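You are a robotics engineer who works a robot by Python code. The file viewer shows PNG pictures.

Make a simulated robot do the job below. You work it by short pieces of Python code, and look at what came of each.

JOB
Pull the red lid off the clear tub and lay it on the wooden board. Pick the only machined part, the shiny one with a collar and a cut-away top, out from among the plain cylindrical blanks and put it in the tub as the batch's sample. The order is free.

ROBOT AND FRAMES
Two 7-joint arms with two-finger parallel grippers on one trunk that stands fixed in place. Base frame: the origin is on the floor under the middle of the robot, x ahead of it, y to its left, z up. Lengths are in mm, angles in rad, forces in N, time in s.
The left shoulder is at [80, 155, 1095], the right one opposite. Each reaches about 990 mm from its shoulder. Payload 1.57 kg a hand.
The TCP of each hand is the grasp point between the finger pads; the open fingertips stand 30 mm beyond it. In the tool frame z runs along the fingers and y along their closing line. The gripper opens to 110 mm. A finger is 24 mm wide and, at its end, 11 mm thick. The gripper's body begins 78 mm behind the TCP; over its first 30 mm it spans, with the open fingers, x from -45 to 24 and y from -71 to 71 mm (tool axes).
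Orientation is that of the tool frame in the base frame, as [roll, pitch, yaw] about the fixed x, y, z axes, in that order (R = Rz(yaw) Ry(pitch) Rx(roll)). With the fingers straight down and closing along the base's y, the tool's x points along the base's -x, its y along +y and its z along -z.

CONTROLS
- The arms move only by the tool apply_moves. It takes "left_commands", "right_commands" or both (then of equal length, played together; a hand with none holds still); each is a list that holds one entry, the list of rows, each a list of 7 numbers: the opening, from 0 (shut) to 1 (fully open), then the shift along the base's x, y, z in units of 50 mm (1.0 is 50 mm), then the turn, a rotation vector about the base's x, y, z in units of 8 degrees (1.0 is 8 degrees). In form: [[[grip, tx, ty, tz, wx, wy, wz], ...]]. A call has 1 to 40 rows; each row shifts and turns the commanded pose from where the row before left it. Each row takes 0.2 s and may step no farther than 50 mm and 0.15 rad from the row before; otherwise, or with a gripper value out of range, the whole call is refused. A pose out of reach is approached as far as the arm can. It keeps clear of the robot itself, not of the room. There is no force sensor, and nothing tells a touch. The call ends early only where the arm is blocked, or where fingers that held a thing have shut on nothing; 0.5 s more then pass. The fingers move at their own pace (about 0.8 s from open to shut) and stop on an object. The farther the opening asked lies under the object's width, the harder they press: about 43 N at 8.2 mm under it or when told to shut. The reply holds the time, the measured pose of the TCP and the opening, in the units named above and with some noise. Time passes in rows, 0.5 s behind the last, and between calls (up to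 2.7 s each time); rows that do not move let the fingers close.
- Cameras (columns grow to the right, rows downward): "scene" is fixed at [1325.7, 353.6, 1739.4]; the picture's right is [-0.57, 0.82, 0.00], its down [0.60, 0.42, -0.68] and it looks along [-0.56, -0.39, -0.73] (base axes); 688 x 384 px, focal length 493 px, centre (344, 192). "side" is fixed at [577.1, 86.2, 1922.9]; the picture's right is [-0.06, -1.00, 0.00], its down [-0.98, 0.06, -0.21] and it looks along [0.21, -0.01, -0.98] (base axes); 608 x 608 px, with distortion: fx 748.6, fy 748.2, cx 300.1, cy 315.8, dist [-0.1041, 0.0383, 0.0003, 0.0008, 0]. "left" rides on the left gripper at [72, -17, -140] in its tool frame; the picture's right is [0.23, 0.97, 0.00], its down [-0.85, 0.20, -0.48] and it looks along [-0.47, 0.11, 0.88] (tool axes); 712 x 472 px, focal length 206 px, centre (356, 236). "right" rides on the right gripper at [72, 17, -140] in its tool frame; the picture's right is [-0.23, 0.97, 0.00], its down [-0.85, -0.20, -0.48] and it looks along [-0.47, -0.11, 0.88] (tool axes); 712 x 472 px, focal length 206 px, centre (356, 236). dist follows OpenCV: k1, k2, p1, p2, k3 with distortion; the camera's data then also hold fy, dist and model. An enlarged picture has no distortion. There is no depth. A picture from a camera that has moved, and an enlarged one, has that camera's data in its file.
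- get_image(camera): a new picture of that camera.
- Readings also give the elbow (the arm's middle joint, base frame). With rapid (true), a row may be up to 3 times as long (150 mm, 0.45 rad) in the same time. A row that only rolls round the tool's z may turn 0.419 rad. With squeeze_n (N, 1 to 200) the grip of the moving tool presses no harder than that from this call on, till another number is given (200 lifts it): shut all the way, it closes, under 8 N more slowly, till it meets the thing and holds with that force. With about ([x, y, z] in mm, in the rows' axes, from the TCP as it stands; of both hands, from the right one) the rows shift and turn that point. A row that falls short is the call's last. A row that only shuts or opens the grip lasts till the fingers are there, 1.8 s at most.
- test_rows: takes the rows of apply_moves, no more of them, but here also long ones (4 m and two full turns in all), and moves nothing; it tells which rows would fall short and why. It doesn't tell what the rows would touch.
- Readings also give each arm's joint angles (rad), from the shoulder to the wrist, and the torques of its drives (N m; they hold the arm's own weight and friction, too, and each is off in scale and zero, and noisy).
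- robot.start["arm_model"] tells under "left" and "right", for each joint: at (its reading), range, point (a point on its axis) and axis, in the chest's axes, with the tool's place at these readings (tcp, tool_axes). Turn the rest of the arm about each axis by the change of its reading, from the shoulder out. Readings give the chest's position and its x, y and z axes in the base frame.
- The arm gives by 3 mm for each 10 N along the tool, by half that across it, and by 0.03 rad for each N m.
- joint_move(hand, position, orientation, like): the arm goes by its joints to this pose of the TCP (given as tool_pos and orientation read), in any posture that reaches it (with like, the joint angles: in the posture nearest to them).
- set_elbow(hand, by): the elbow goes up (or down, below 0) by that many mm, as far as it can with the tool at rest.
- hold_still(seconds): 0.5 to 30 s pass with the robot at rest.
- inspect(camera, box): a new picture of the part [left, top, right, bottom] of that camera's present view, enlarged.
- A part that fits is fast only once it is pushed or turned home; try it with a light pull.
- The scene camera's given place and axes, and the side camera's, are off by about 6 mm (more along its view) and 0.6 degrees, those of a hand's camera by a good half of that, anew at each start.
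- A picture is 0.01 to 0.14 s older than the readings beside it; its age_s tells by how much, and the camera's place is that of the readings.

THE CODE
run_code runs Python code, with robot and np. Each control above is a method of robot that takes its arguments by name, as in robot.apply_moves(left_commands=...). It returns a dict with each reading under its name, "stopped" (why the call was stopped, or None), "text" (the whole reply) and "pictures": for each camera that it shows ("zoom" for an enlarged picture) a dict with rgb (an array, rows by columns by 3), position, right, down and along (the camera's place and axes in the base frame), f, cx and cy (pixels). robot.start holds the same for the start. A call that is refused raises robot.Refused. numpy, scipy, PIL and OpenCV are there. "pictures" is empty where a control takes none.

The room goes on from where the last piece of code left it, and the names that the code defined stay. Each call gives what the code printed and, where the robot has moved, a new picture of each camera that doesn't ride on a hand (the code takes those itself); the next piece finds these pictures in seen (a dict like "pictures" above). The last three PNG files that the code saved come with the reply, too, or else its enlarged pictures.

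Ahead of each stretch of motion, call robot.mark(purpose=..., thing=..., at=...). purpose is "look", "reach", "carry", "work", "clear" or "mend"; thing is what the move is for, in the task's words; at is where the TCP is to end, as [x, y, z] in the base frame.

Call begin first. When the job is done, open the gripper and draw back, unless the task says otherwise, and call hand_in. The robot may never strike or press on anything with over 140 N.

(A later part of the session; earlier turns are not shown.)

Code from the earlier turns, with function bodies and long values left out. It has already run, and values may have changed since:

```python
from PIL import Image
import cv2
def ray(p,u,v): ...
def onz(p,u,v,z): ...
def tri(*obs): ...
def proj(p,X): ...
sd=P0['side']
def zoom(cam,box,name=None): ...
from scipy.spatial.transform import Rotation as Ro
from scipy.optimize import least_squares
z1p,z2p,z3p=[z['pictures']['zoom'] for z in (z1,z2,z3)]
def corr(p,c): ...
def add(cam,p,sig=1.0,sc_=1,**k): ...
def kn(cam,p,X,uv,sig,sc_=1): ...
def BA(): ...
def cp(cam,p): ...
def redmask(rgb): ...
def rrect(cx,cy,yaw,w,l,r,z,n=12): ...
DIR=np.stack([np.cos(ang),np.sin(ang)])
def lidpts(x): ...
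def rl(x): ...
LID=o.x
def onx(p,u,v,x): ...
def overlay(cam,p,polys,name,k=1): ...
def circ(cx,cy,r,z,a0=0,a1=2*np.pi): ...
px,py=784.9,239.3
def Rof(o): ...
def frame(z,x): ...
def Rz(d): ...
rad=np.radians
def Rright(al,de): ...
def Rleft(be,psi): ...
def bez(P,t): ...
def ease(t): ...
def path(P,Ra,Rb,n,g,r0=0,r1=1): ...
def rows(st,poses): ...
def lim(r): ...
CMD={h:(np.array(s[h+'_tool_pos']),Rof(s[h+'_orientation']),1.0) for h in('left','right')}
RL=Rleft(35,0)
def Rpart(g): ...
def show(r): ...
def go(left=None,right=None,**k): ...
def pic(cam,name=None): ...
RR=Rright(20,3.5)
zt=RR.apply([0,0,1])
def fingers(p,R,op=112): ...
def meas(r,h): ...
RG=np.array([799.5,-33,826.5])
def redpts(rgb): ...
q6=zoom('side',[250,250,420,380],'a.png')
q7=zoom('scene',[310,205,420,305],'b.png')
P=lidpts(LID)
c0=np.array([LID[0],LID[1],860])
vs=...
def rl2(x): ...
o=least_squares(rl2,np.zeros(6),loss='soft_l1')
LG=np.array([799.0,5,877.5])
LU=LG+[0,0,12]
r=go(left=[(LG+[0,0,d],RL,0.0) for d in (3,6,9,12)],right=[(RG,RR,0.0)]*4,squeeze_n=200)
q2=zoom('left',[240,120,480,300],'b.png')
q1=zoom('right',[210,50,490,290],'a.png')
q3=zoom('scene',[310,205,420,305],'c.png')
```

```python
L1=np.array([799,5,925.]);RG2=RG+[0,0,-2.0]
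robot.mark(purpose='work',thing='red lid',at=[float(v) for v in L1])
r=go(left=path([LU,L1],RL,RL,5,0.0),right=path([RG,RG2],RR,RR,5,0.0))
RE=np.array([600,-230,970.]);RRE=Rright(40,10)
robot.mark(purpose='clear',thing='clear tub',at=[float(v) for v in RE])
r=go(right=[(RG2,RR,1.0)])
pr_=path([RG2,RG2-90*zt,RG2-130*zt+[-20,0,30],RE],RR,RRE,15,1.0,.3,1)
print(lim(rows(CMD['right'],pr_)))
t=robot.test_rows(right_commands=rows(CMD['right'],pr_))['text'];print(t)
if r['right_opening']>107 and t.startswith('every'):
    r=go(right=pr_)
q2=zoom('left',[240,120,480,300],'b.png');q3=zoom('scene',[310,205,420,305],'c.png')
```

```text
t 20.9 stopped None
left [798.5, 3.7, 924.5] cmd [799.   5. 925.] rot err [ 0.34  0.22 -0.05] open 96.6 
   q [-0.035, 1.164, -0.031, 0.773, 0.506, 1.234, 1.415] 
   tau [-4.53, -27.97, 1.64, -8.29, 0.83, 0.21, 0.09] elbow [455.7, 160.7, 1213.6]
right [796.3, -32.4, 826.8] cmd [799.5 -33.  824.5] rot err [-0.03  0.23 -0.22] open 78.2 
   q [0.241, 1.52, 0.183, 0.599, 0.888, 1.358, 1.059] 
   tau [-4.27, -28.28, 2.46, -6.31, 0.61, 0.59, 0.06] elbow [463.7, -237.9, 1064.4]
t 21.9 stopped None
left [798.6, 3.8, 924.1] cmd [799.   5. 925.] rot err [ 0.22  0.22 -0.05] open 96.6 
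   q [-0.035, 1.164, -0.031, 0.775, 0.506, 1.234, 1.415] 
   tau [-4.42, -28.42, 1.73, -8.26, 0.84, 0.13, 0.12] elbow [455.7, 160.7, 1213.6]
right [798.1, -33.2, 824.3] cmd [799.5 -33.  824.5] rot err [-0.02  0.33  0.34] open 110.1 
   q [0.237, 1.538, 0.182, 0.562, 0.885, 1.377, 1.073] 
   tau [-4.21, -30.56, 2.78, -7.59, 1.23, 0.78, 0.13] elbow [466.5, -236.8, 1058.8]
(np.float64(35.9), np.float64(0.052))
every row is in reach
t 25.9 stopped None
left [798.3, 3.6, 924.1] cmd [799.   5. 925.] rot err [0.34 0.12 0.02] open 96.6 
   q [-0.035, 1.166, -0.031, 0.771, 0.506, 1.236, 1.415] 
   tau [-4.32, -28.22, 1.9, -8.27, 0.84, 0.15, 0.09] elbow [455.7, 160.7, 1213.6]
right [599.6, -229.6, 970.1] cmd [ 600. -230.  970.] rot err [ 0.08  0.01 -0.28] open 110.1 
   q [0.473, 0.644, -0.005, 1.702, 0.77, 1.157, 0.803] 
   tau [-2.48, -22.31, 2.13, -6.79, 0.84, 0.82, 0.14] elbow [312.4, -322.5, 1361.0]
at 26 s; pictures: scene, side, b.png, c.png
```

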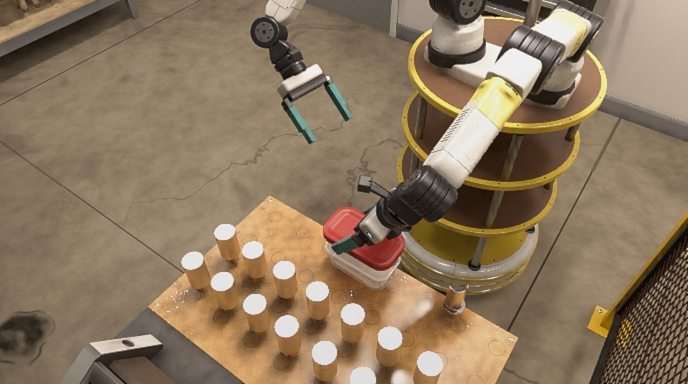

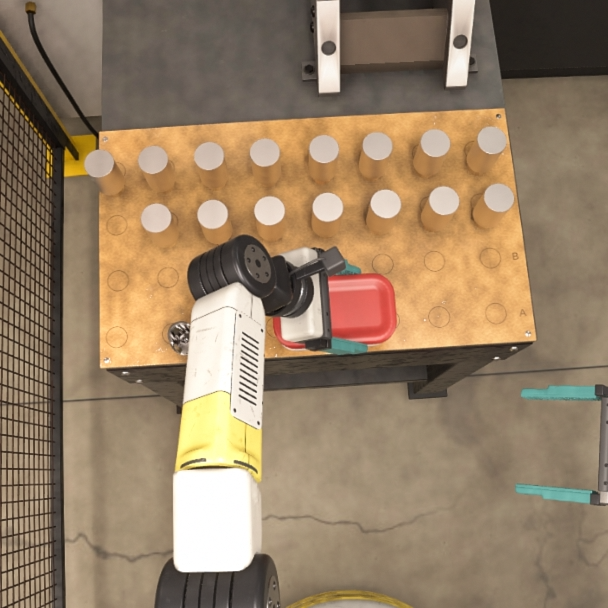

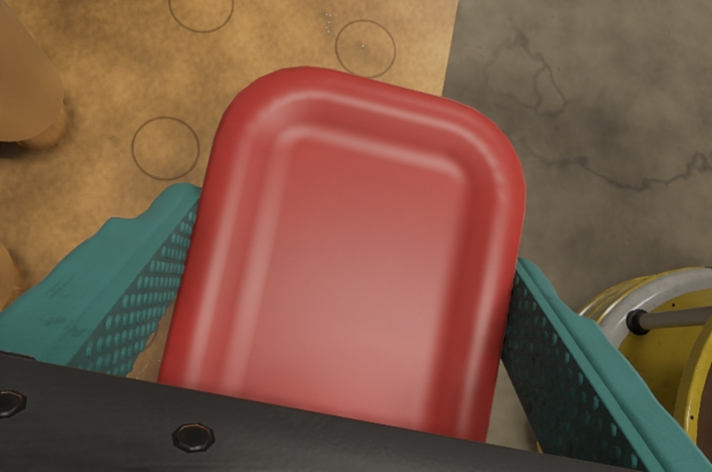

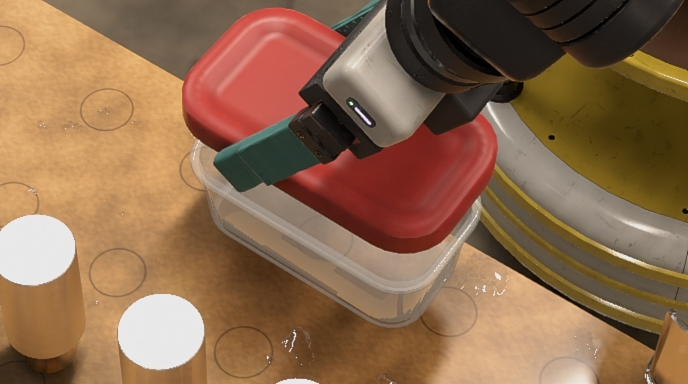

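```python
RLP=Rleft(37.5,23);LP=np.array([836,-188,832.8])
pl_=path([L1,[812,-100,935],[836,-188,950],[836,-188,915],LP],RL,RLP,16,0.0,0,.75)
lidT=RL.inv().apply(rrect(798.8,21,0,97.5,169.2,30,853)-[798.8,3.9,877.6])
for p,R_,g in pl_:
    Q=p+R_.apply(lidT);print(p.round(0),'ymax',Q[:,1].max().round(),'zmin',Q[:,2].min().round(1),'x',Q[:,0].min().round(),Q[:,0].max().round())
print(lim(rows(CMD['left'],pl_)))
t=robot.test_rows(left_commands=rows(CMD['left'],pl_))['text'];print(t)
ok=all((p+R_.apply(lidT))[:,2].min()>875 or (p+R_.apply(lidT))[:,1].max()<-68 for p,R_,g in pl_)
if ok and t.startswith('every'):
    robot.mark(purpose='carry',thing='red lid',at=[float(v) for v in LP])
    r=go(left=pl_)
    q2=zoom('left',[240,120,480,300],'b.png');q3=zoom('scene',[240,180,420,305],'c.png');q1=pic('right','a.png')
```

```text
[800.   0. 925.] ymax 102.0 zmin 900.8 x 750.0 849.0
[801. -13. 927.] ymax 89.0 zmin 901.8 x 751.0 851.0
[804. -33. 929.] ymax 70.0 zmin 903.5 x 751.0 855.0
[808. -57. 931.] ymax 46.0 zmin 905.4 x 752.0 861.0
[813. -84. 933.] ymax 19.0 zmin 907.0 x 754.0 867.0
[ 818. -110.  934.] ymax -7.0 zmin 907.4 x 756.0 874.0
[ 823. -134.  933.] ymax -31.0 zmin 905.6 x 758.0 881.0
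[ 828. -154.  929.] ymax -51.0 zmin 900.7 x 759.0 887.0
[ 831. -169.  921.] ymax -66.0 zmin 892.2 x 760.0 892.0
[ 834. -178.  909.] ymax -76.0 zmin 880.0 x 760.0 895.0
[ 835. -184.  894.] ymax -82.0 zmin 864.9 x 761.0 897.0
[ 836. -187.  877.] ymax -85.0 zmin 848.2 x 761.0 898.0
[ 836. -188.  861.] ymax -85.0 zmin 831.7 x 761.0 898.0
[ 836. -188.  846.] ymax -86.0 zmin 817.4 x 761.0 898.0
[ 836. -188.  836.] ymax -86.0 zmin 807.4 x 761.0 898.0
[ 836. -188.  833.] ymax -86.0 zmin 803.8 x 761.0 898.0
(np.float64(27.2), np.float64(0.05))
every row is in reach
t 29.6 stopped None
left [836.0, -188.7, 832.1] cmd [ 836.  -188.   832.8] rot err [-0.11  0.03 -0.26] open 96.6 
   q [-0.29, 1.407, -0.066, 0.639, 0.597, 0.803, 1.88] 
   tau [-4.77, -29.01, 1.11, -8.91, 0.58, -0.22, 0.13] elbow [455.3, 51.7, 1137.0]
right [600.0, -229.8, 970.2] cmd [ 600. -230.  970.] rot err [ 0.08  0.01 -0.28] open 110.1 
   q [0.471, 0.644, -0.005, 1.702, 0.77, 1.155, 0.805] 
   tau [-2.6, -22.31, 2.14, -6.94, 0.75, 0.89, 0.08] elbow [312.4, -322.5, 1361.0]
at 30 s; pictures: scene, side, b.png, c.png, a.png
```

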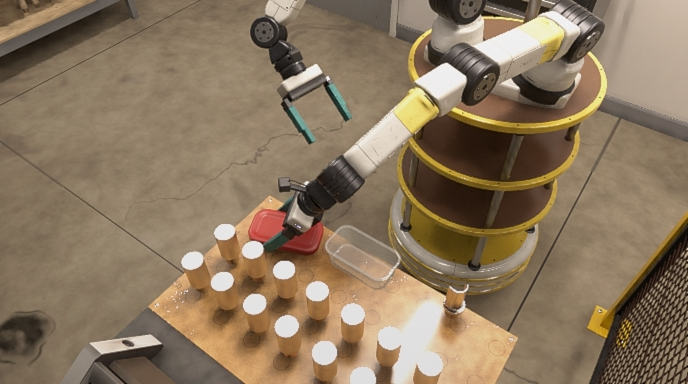

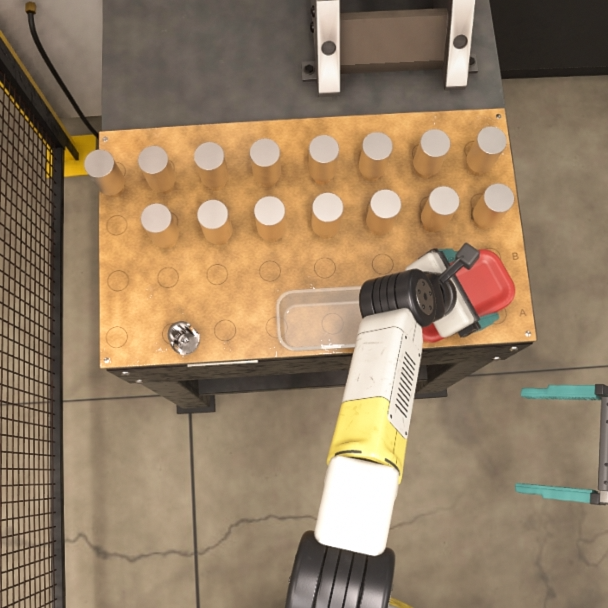

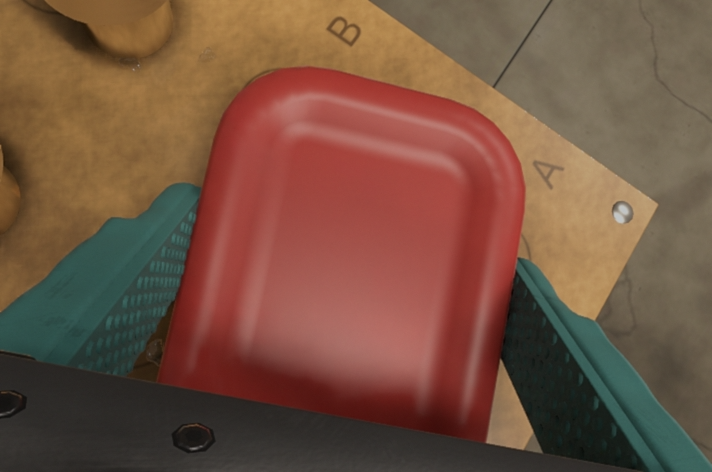

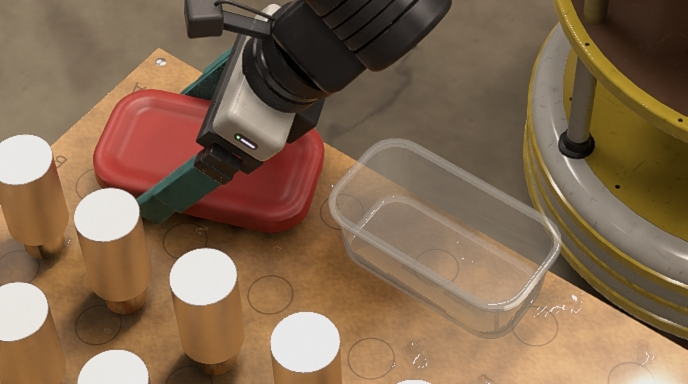

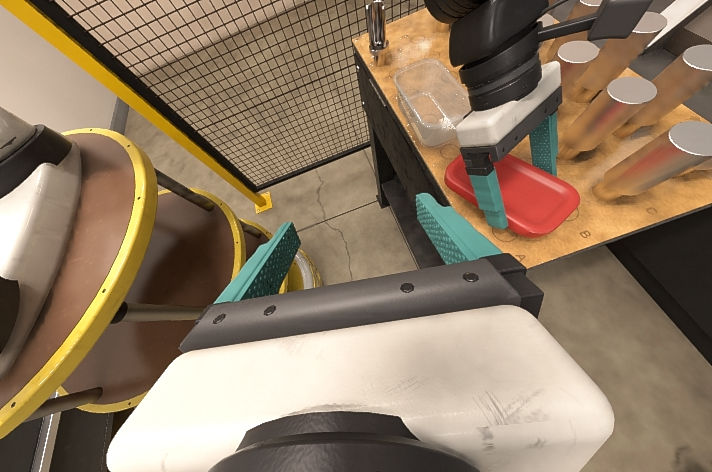

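```python
RPt=Rpart(8);ztp=RPt.apply([0,0,1]);PG=np.array([784.4,239.3,833])-15*ztp
from scipy.interpolate import splprep,splev,BSpline
def bsp(P,Ra,Rb,n,g,r0=0,r1=1,k=2):
    P=np.array(P,float);m=len(P);kn_=np.r_[[0]*k,np.linspace(0,1,m-k+1),[1]*k];B=BSpline(kn_,P,k)
    u=np.linspace(0,1,600);X=B(u);L=np.r_[0,np.cumsum(np.linalg.norm(np.diff(X,axis=0),axis=1))];L/=L[-1]
    base=path([P[0],P[-1]],Ra,Rb,n,g,r0,r1)
    return [(B(np.interp(ease((i+1)/n),L,u)),b[1],b[2]) for i,b in enumerate(base)]
up=path([LP,LP+[-3,6,40]],RLP,RLP,3,1.0)
pl_=bsp([LP,LP+[-5,12,130],[785,30,990],[PG[0]-2,PG[1],995],[PG[0],PG[1],920],PG],RLP,RPt,34,(1.0,0.7),0.12,0.80)
for p,R_,g in pl_:
    T=p+R_.apply([[a,b*(g*55+c),30] for a in(12,-12) for b in(1,-1) for c in(0,11)]);print(p.round(0),round(g,2),'tips z',T[:,2].min().round(),'y',T[:,1].min().round(),T[:,1].max().round(),'x',T[:,0].max().round())
print(lim(rows(CMD['left'],pl_)))
print(robot.test_rows(left_commands=rows(CMD['left'],pl_))['text'])
robot.mark(purpose='clear',thing='red lid',at=[float(v) for v in LP])
r=go(left=[(LP,RLP,1.0)])
q3=zoom('scene',[240,180,420,305],'c.png');q1=zoom('right',[380,40,620,260],'a.png')
```

```text
[ 836. -188.  834.] 1.0 tips z 803.0 y -239.0 -170.0 x 908.0
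[ 836. -187.  839.] 1.0 tips z 808.0 y -239.0 -170.0 x 907.0
[ 835. -186.  847.] 1.0 tips z 816.0 y -238.0 -169.0 x 907.0
[ 835. -185.  857.] 1.0 tips z 826.0 y -236.0 -167.0 x 906.0
[ 834. -182.  870.] 1.0 tips z 839.0 y -233.0 -165.0 x 906.0
[ 833. -178.  885.] 0.99 tips z 853.0 y -227.0 -162.0 x 904.0
[ 831. -172.  901.] 0.99 tips z 868.0 y -219.0 -159.0 x 902.0
[ 829. -164.  919.] 0.98 tips z 883.0 y -206.0 -154.0 x 899.0
[ 826. -152.  936.] 0.97 tips z 899.0 y -189.0 -146.0 x 895.0
[ 822. -135.  951.] 0.95 tips z 913.0 y -167.0 -135.0 x 889.0
[ 818. -115.  964.] 0.94 tips z 924.0 y -141.0 -119.0 x 884.0
[812. -92. 973.] 0.92 tips z 931.0 y -124.0 -88.0 x 877.0
[807. -67. 977.] 0.9 tips z 934.0 y -104.0 -55.0 x 870.0
[801. -40. 980.] 0.88 tips z 937.0 y -83.0 -21.0 x 862.0
[796. -13. 983.] 0.86 tips z 940.0 y -61.0 13.0 x 854.0
[792.  15. 986.] 0.84 tips z 942.0 y -37.0 48.0 x 846.0
[789.  43. 988.] 0.82 tips z 946.0 y -12.0 81.0 x 838.0
[786.  71. 990.] 0.8 tips z 949.0 y 15.0 114.0 x 830.0
[784.  99. 991.] 0.79 tips z 952.0 y 42.0 145.0 x 824.0
[783. 127. 992.] 0.77 tips z 955.0 y 70.0 175.0 x 818.0
[782. 154. 993.] 0.75 tips z 956.0 y 98.0 204.0 x 813.0
[782. 180. 991.] 0.74 tips z 956.0 y 125.0 231.0 x 808.0
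[781. 205. 987.] 0.73 tips z 953.0 y 152.0 256.0 x 804.0
[781. 228. 978.] 0.72 tips z 945.0 y 176.0 278.0 x 801.0
[781. 239. 959.] 0.71 tips z 927.0 y 188.0 289.0 x 799.0
[782. 239. 938.] 0.7 tips z 906.0 y 189.0 289.0 x 798.0
[782. 239. 918.] 0.7 tips z 887.0 y 190.0 289.0 x 798.0
[782. 239. 901.] 0.7 tips z 870.0 y 190.0 289.0 x 798.0
[782. 239. 886.] 0.7 tips z 854.0 y 190.0 289.0 x 798.0
[782. 239. 872.] 0.7 tips z 841.0 y 190.0 289.0 x 798.0
[782. 239. 862.] 0.7 tips z 831.0 y 190.0 289.0 x 798.0
[782. 239. 854.] 0.7 tips z 823.0 y 190.0 289.0 x 798.0
[782. 239. 849.] 0.7 tips z 818.0 y 190.0 289.0 x 798.0
[782. 239. 848.] 0.7 tips z 816.0 y 190.0 289.0 x 798.0
(np.float64(28.4), np.float64(0.134))
every row is in reach
t 30.5 stopped None
left [836.0, -188.9, 831.7] cmd [ 836.  -188.   832.8] rot err [-0.05  0.06 -0.15] open 109.9 
   q [-0.291, 1.408, -0.068, 0.634, 0.595, 0.805, 1.881] 
   tau [-4.45, -29.6, 1.24, -8.56, 0.64, -0.25, 0.06] elbow [454.6, 51.6, 1138.8]
right [600.1, -229.8, 970.2] cmd [ 600. -230.  970.] rot err [ 0.08  0.01 -0.28] open 110.1 
   q [0.471, 0.644, -0.005, 1.702, 0.77, 1.155, 0.805] 
   tau [-2.5, -22.17, 2.02, -6.5, 0.79, 0.79, 0.08] elbow [312.4, -322.5, 1361.0]
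at 30 s; pictures: scene, side, c.png, a.png
```

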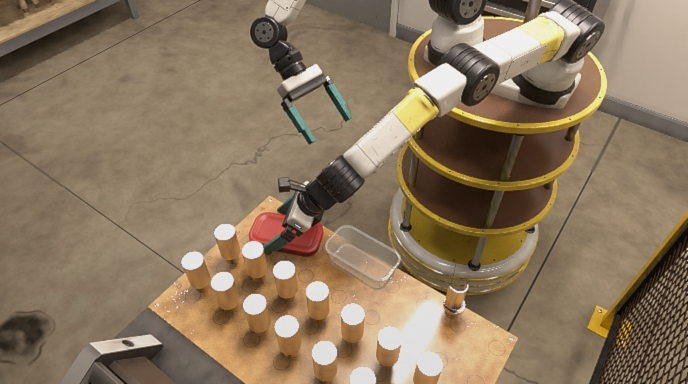

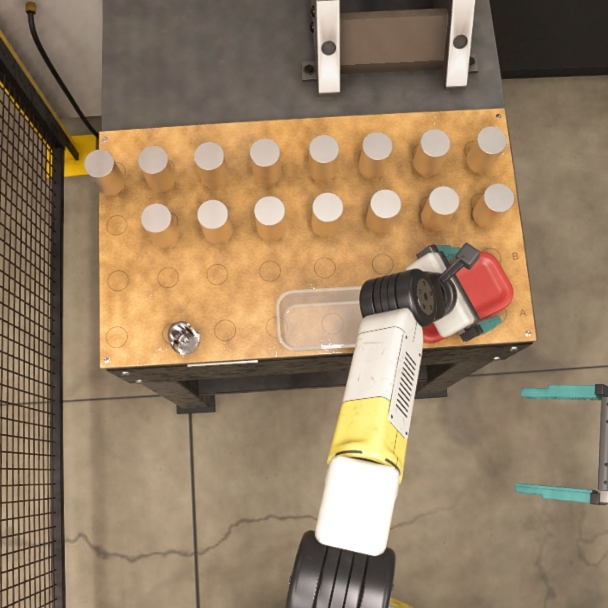

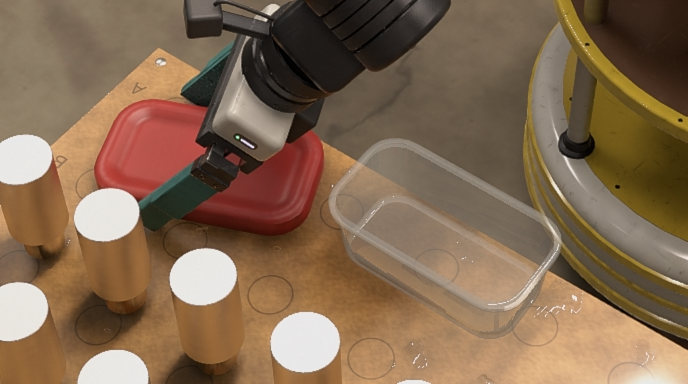

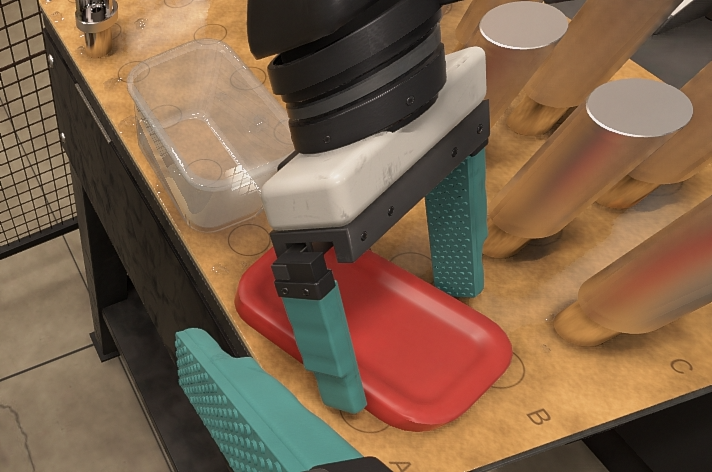

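```python
pl_=[(p,R_,1.0 if i<10 else 0.7) for i,(p,R_,g) in enumerate(pl_)]
robot.mark(purpose='reach',thing='machined part',at=[float(v) for v in PG])
r=go(left=pl_)
polys=[(circ(780.2,235,19,900,-np.pi/4,3*np.pi/4),'lime'),(circ(px,py,22.5,837),'cyan'),(circ(px,py,22.5,829),'blue')]+fingers(*meas(r,'left'),r['left_opening'])
q2=zoom('left',[240,120,480,330]);q3=zoom('scene',[400,230,520,335]);q4=zoom('side',[250,250,420,380])
overlay('left',q2,polys,'a.png');overlay('scene',q3,polys,'b.png');
overlay('side',q4,[(rrect(799,21,0,90,162,27,864),'cyan'),(rrect(799,21,0,66,138,16,804),'blue')],'c.png')
```

```text
t 37.7 stopped None
left [782.1, 240.6, 848.5] cmd [782.3 239.3 847.9] rot err [-0.03 -0.25  0.2 ] open 76.8 
   q [0.091, 1.033, -0.075, 1.117, -0.099, 0.831, -0.068] 
   tau [-4.05, -27.24, 1.1, -7.4, 0.01, -0.28, 0.07] elbow [433.3, 216.1, 1255.5]
right [600.0, -229.3, 970.3] cmd [ 600. -230.  970.] rot err [ 0.08  0.01 -0.28] open 110.1 
   q [0.473, 0.644, -0.005, 1.7, 0.77, 1.157, 0.805] 
   tau [-2.21, -22.47, 1.99, -6.68, 0.83, 0.82, 0.11] elbow [312.4, -322.5, 1361.0]
at 38 s; pictures: scene, side, a.png, b.png, c.png
```

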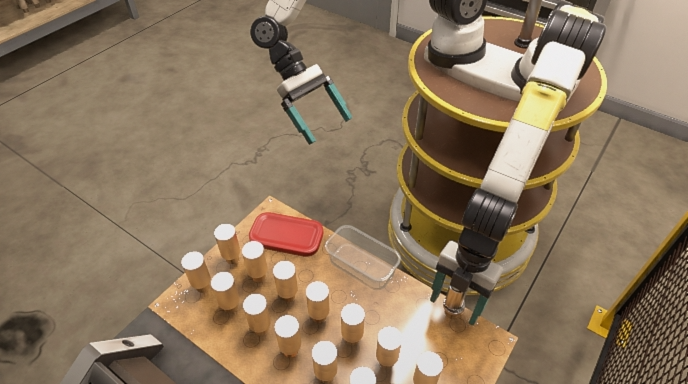

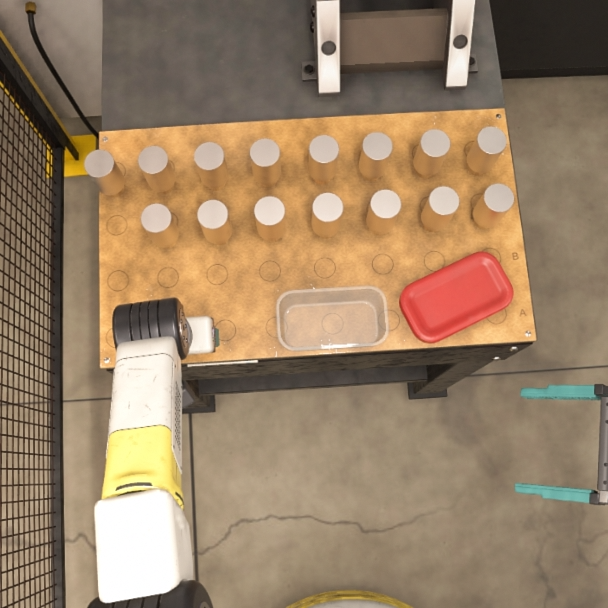

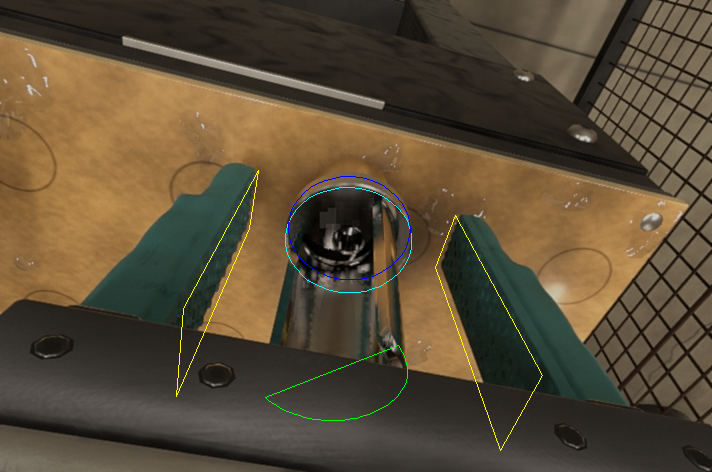

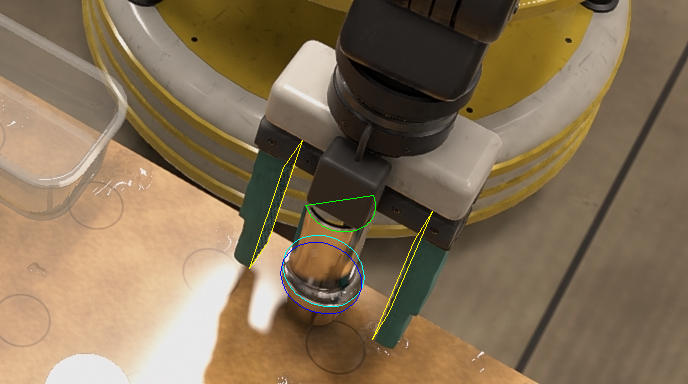

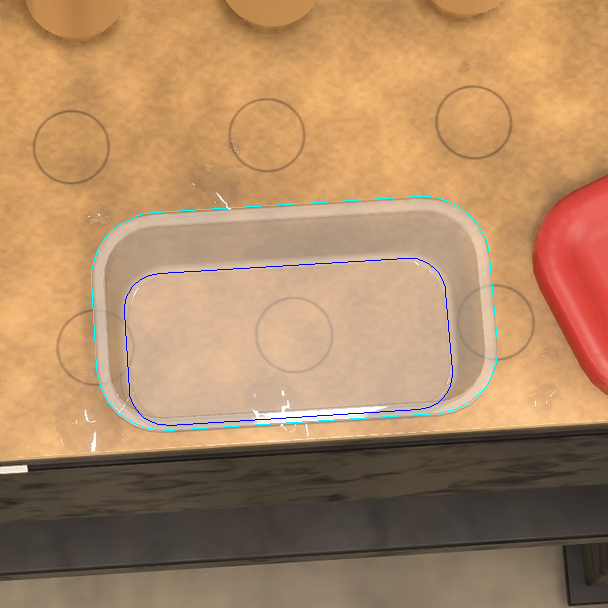

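```python
PE=PG+[799.3-784.9,21-239.3,4.0]
pl_=bsp([PG,PG+[0,0,60],PG+[0,-5,115],PE+[0,5,111],PE+[0,0,70],PE+[0,0,40],PE],RPt,RPt,26,0.0)
for p,R_,g in pl_: print((p-PG+[784.9,239.3,800]).round(0),end=' ')
t=robot.test_rows(left_commands=rows(CMD['left'],pl_))['text'];print(t,lim(rows(CMD['left'],pl_)))
r=go(left=[(PG,RPt,0.0)])
q2=zoom('left',[240,120,480,330],'a.png')
if t.startswith('every') and 40<r['left_opening']<48:
    robot.mark(purpose='carry',thing='machined part',at=[float(v) for v in PE])
    r=go(left=pl_)
    q3=zoom('left',[240,120,480,330],'b.png');q4=zoom('scene',[310,205,420,305],'c.png')
```

```text
[785. 239. 802.] [785. 239. 807.] [785. 239. 815.] [785. 239. 826.] [785. 239. 839.] [785. 239. 855.] [785. 238. 873.] [785. 236. 892.] [786. 220. 904.] [787. 199. 910.] [789. 177. 913.] [790. 154. 915.] [792. 130. 915.] [794. 107. 915.] [795.  84. 914.] [797.  61. 911.] [798.  40. 907.] [799.  24. 896.] [799.  22. 877.] [799.  21. 859.] [799.  21. 843.] [799.  21. 830.] [799.  21. 819.] [799.  21. 811.] [799.  21. 806.] [799.  21. 804.] every row is in reach (np.float64(23.5), np.float64(0.0))
t 39.8 stopped None
left [782.1, 240.9, 848.8] cmd [782.3 239.3 847.9] rot err [ 0.2  -0.19  0.29] open 43.1 
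   q [0.087, 1.031, -0.079, 1.121, -0.103, 0.827, -0.066] 
   tau [-3.82, -27.0, 1.04, -7.92, 0.01, -0.24, 0.07] elbow [430.1, 214.9, 1256.1]
right [600.1, -229.3, 970.3] cmd [ 600. -230.  970.] rot err [ 0.08  0.01 -0.28] open 110.1 
   q [0.473, 0.644, -0.005, 1.7, 0.77, 1.157, 0.805] 
   tau [-2.5, -22.54, 2.18, -6.26, 0.85, 0.83, 0.12] elbow [312.4, -322.5, 1361.0]
t 45.2 stopped None
left [797.0, 20.3, 853.0] cmd [796.7  21.  851.9] rot err [ 0.37 -0.31  0.2 ] open 43.1 
   q [-0.239, 1.147, -0.103, 0.97, -0.12, 0.916, 0.262] 
   tau [-5.12, -28.12, 0.56, -7.88, -0.04, -0.22, 0.09] elbow [445.9, 95.1, 1233.7]
right [600.1, -229.8, 970.2] cmd [ 600. -230.  970.] rot err [ 0.08  0.01 -0.28] open 110.1 
   q [0.473, 0.644, -0.005, 1.702, 0.77, 1.157, 0.805] 
   tau [-2.71, -22.88, 2.03, -6.43, 0.82, 0.84, 0.09] elbow [312.4, -322.5, 1361.0]
at 45 s; pictures: scene, side, a.png, b.png, c.png
```

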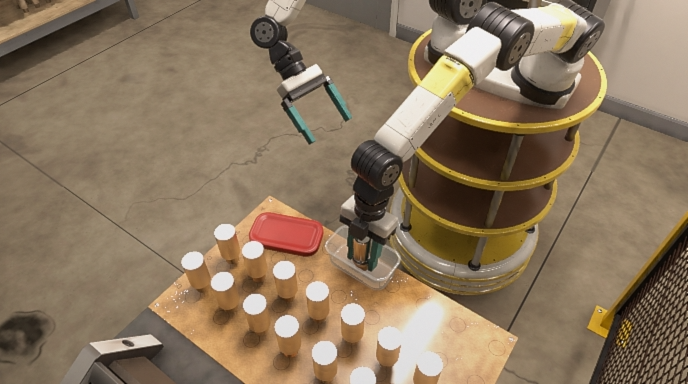

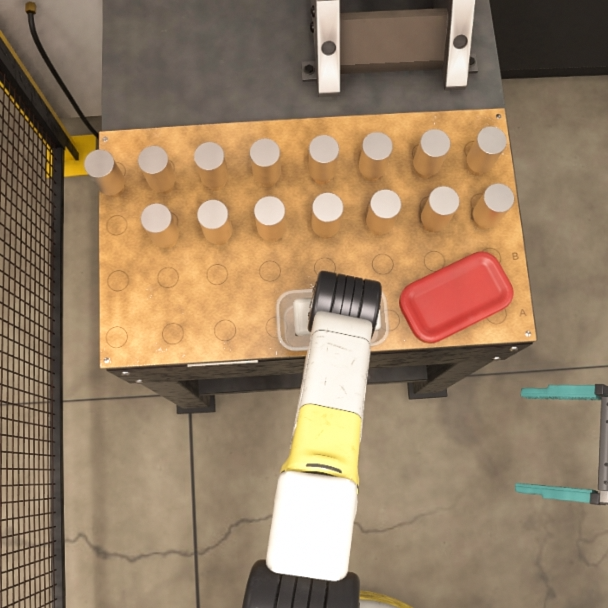

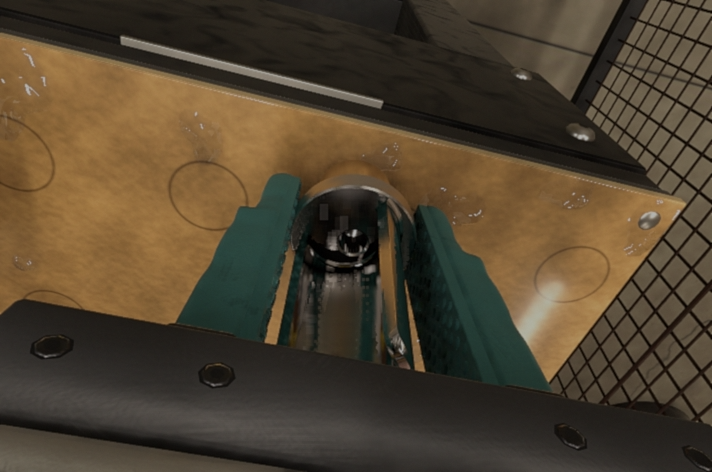

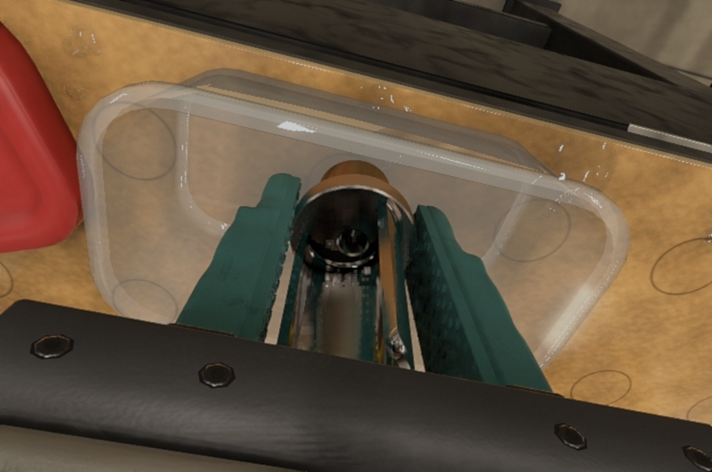

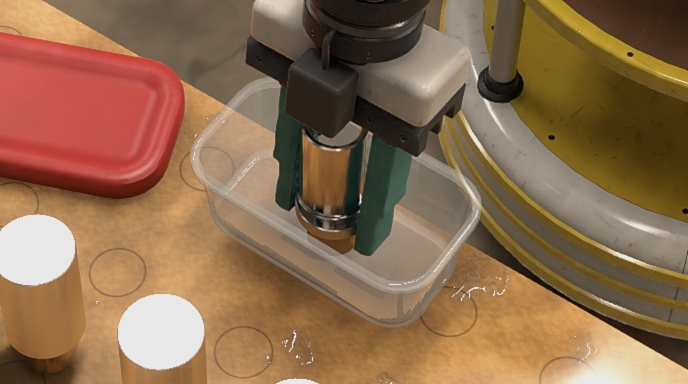

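```python
PE2=PE+[0,0,-1.5]
robot.mark(purpose='carry',thing='machined part',at=[float(v) for v in PE2])
r=go(left=[(PE2,RPt,0.0)])
```

```text
t 45.7 stopped None
left [796.7, 19.9, 852.9] cmd [796.7  21.  850.4] rot err [ 0.37 -0.31  0.2 ] open 43.1 
   q [-0.241, 1.147, -0.103, 0.972, -0.12, 0.913, 0.262] 
   tau [-3.4, -25.1, 0.78, -6.52, 0.1, 0.04, 0.02] elbow [440.7, 93.0, 1232.5]
right [600.0, -229.8, 970.3] cmd [ 600. -230.  970.] rot err [ 0.08  0.01 -0.28] open 110.1 
   q [0.473, 0.644, -0.005, 1.7, 0.77, 1.157, 0.805] 
   tau [-2.48, -22.11, 2.22, -6.71, 0.78, 0.87, 0.13] elbow [312.4, -322.5, 1361.0]
at 46 s; pictures: scene, side
```

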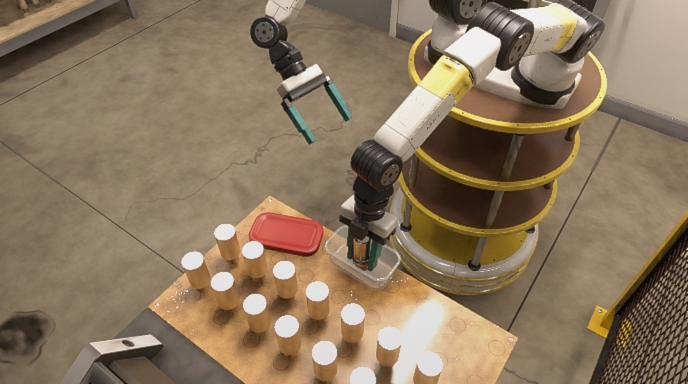

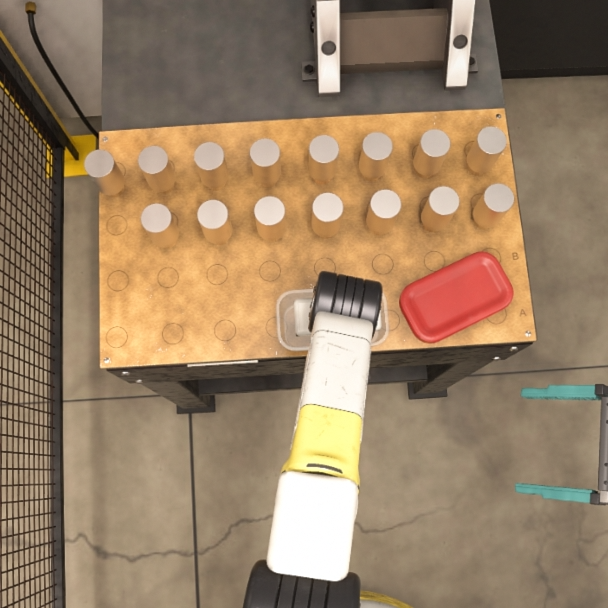

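```python
LE=np.array([600,170,1030.])
pl_=bsp([PE2,PE2+[0,0,70],PE2+[0,0,150],[720,80,1025],LE],RPt,RPt,16,0.68)
pl_=[(p,R_,1.0 if p[2]>960 else 0.68) for p,R_,g in pl_]
t=robot.test_rows(left_commands=rows(CMD['left'],pl_))['text'];print(t,lim(rows(CMD['left'],pl_)),[p.round(0).tolist() for p,_,_ in pl_])
robot.mark(purpose='clear',thing='machined part',at=[float(v) for v in LE])
r=go(left=[(PE2,RPt,0.68)])
if r['left_opening']>68 and t.startswith('every'):
    r=go(left=pl_)
    q3=zoom('side',[260,200,540,380],'a.png');q4=zoom('scene',[240,190,420,305],'b.png')
    e=pic('side');Image.fromarray((0.5*e['rgb']+0.5*sd['rgb']).astype(np.uint8)).save('c.png')
```

```text
every row is in reach (np.float64(36.1), np.float64(0.0)) [[797.0, 21.0, 855.0], [797.0, 21.0, 867.0], [797.0, 21.0, 886.0], [797.0, 21.0, 911.0], [797.0, 21.0, 940.0], [796.0, 22.0, 973.0], [780.0, 34.0, 1001.0], [754.0, 54.0, 1014.0], [726.0, 76.0, 1020.0], [698.0, 97.0, 1023.0], [672.0, 116.0, 1026.0], [648.0, 134.0, 1027.0], [629.0, 149.0, 1029.0], [613.0, 160.0, 1029.0], [603.0, 167.0, 1030.0], [600.0, 170.0, 1030.0]]
t 46.5 stopped None
left [796.1, 19.2, 849.8] cmd [796.7  21.  850.4] rot err [-0.02  0.04  0.2 ] open 75.2 
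   q [-0.236, 1.152, -0.099, 0.965, -0.117, 0.92, 0.258] 
   tau [-3.84, -28.09, 0.57, -7.67, -0.01, -0.14, 0.03] elbow [445.5, 92.4, 1228.8]
right [600.1, -229.9, 970.2] cmd [ 600. -230.  970.] rot err [ 0.08  0.01 -0.28] open 110.1 
   q [0.473, 0.646, -0.005, 1.7, 0.77, 1.157, 0.805] 
   tau [-2.52, -22.87, 1.96, -6.46, 0.81, 0.82, 0.07] elbow [312.4, -322.5, 1361.0]
t 50.0 stopped None
left [599.4, 169.5, 1029.5] cmd [ 600.  170. 1030.] rot err [-0.09 -0.08  0.14] open 109.9 
   q [-0.138, 0.372, -0.14, 1.831, -0.152, 0.805, 0.101] 
   tau [-2.83, -15.87, 1.33, -7.93, 0.02, -0.09, 0.04] elbow [257.0, 190.4, 1444.9]
right [600.1, -229.4, 970.3] cmd [ 600. -230.  970.] rot err [ 0.08  0.01 -0.28] open 110.1 
   q [0.471, 0.648, -0.005, 1.698, 0.77, 1.157, 0.806] 
   tau [-2.58, -22.93, 1.93, -6.43, 0.81, 0.72, 0.09] elbow [317.1, -323.7, 1362.3]
at 50 s; pictures: scene, side, a.png, b.png, c.png
```

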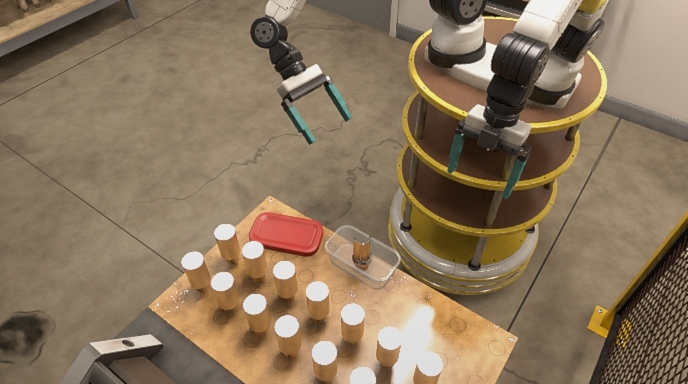

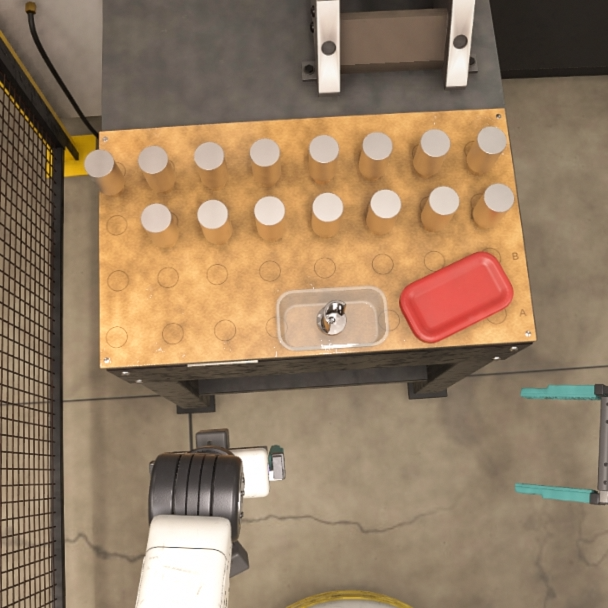

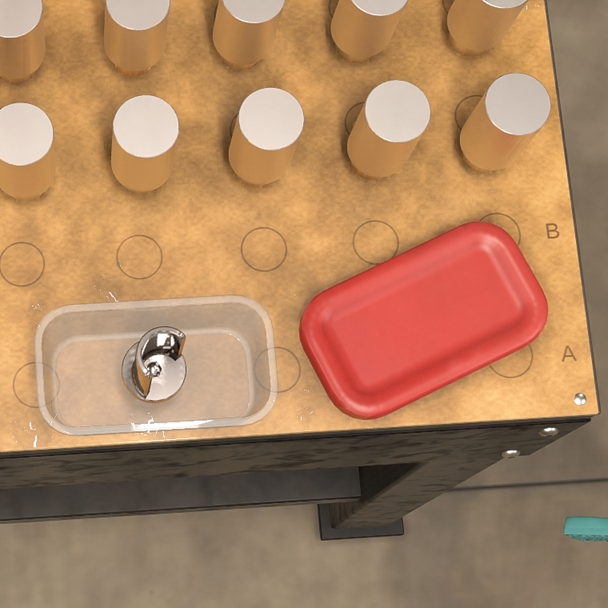

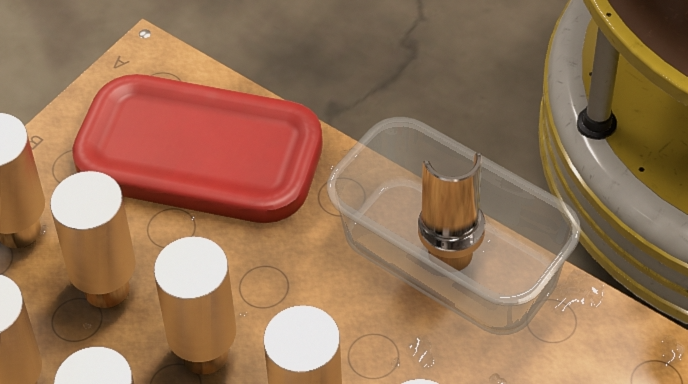

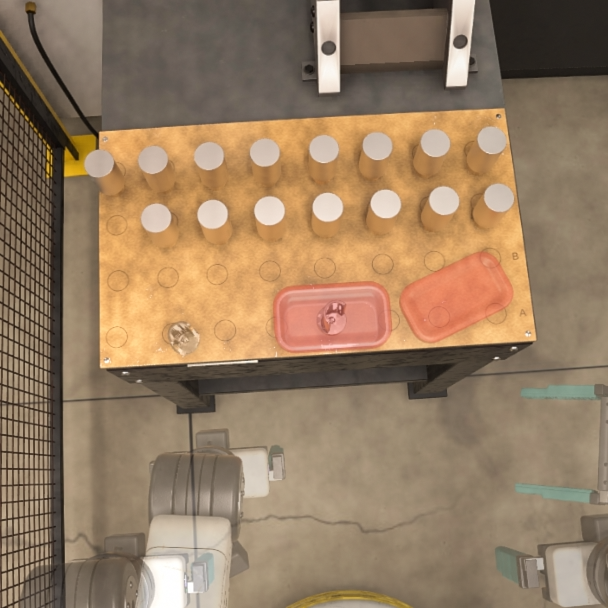

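Request:
hand_in()

```text
Handed in.
```

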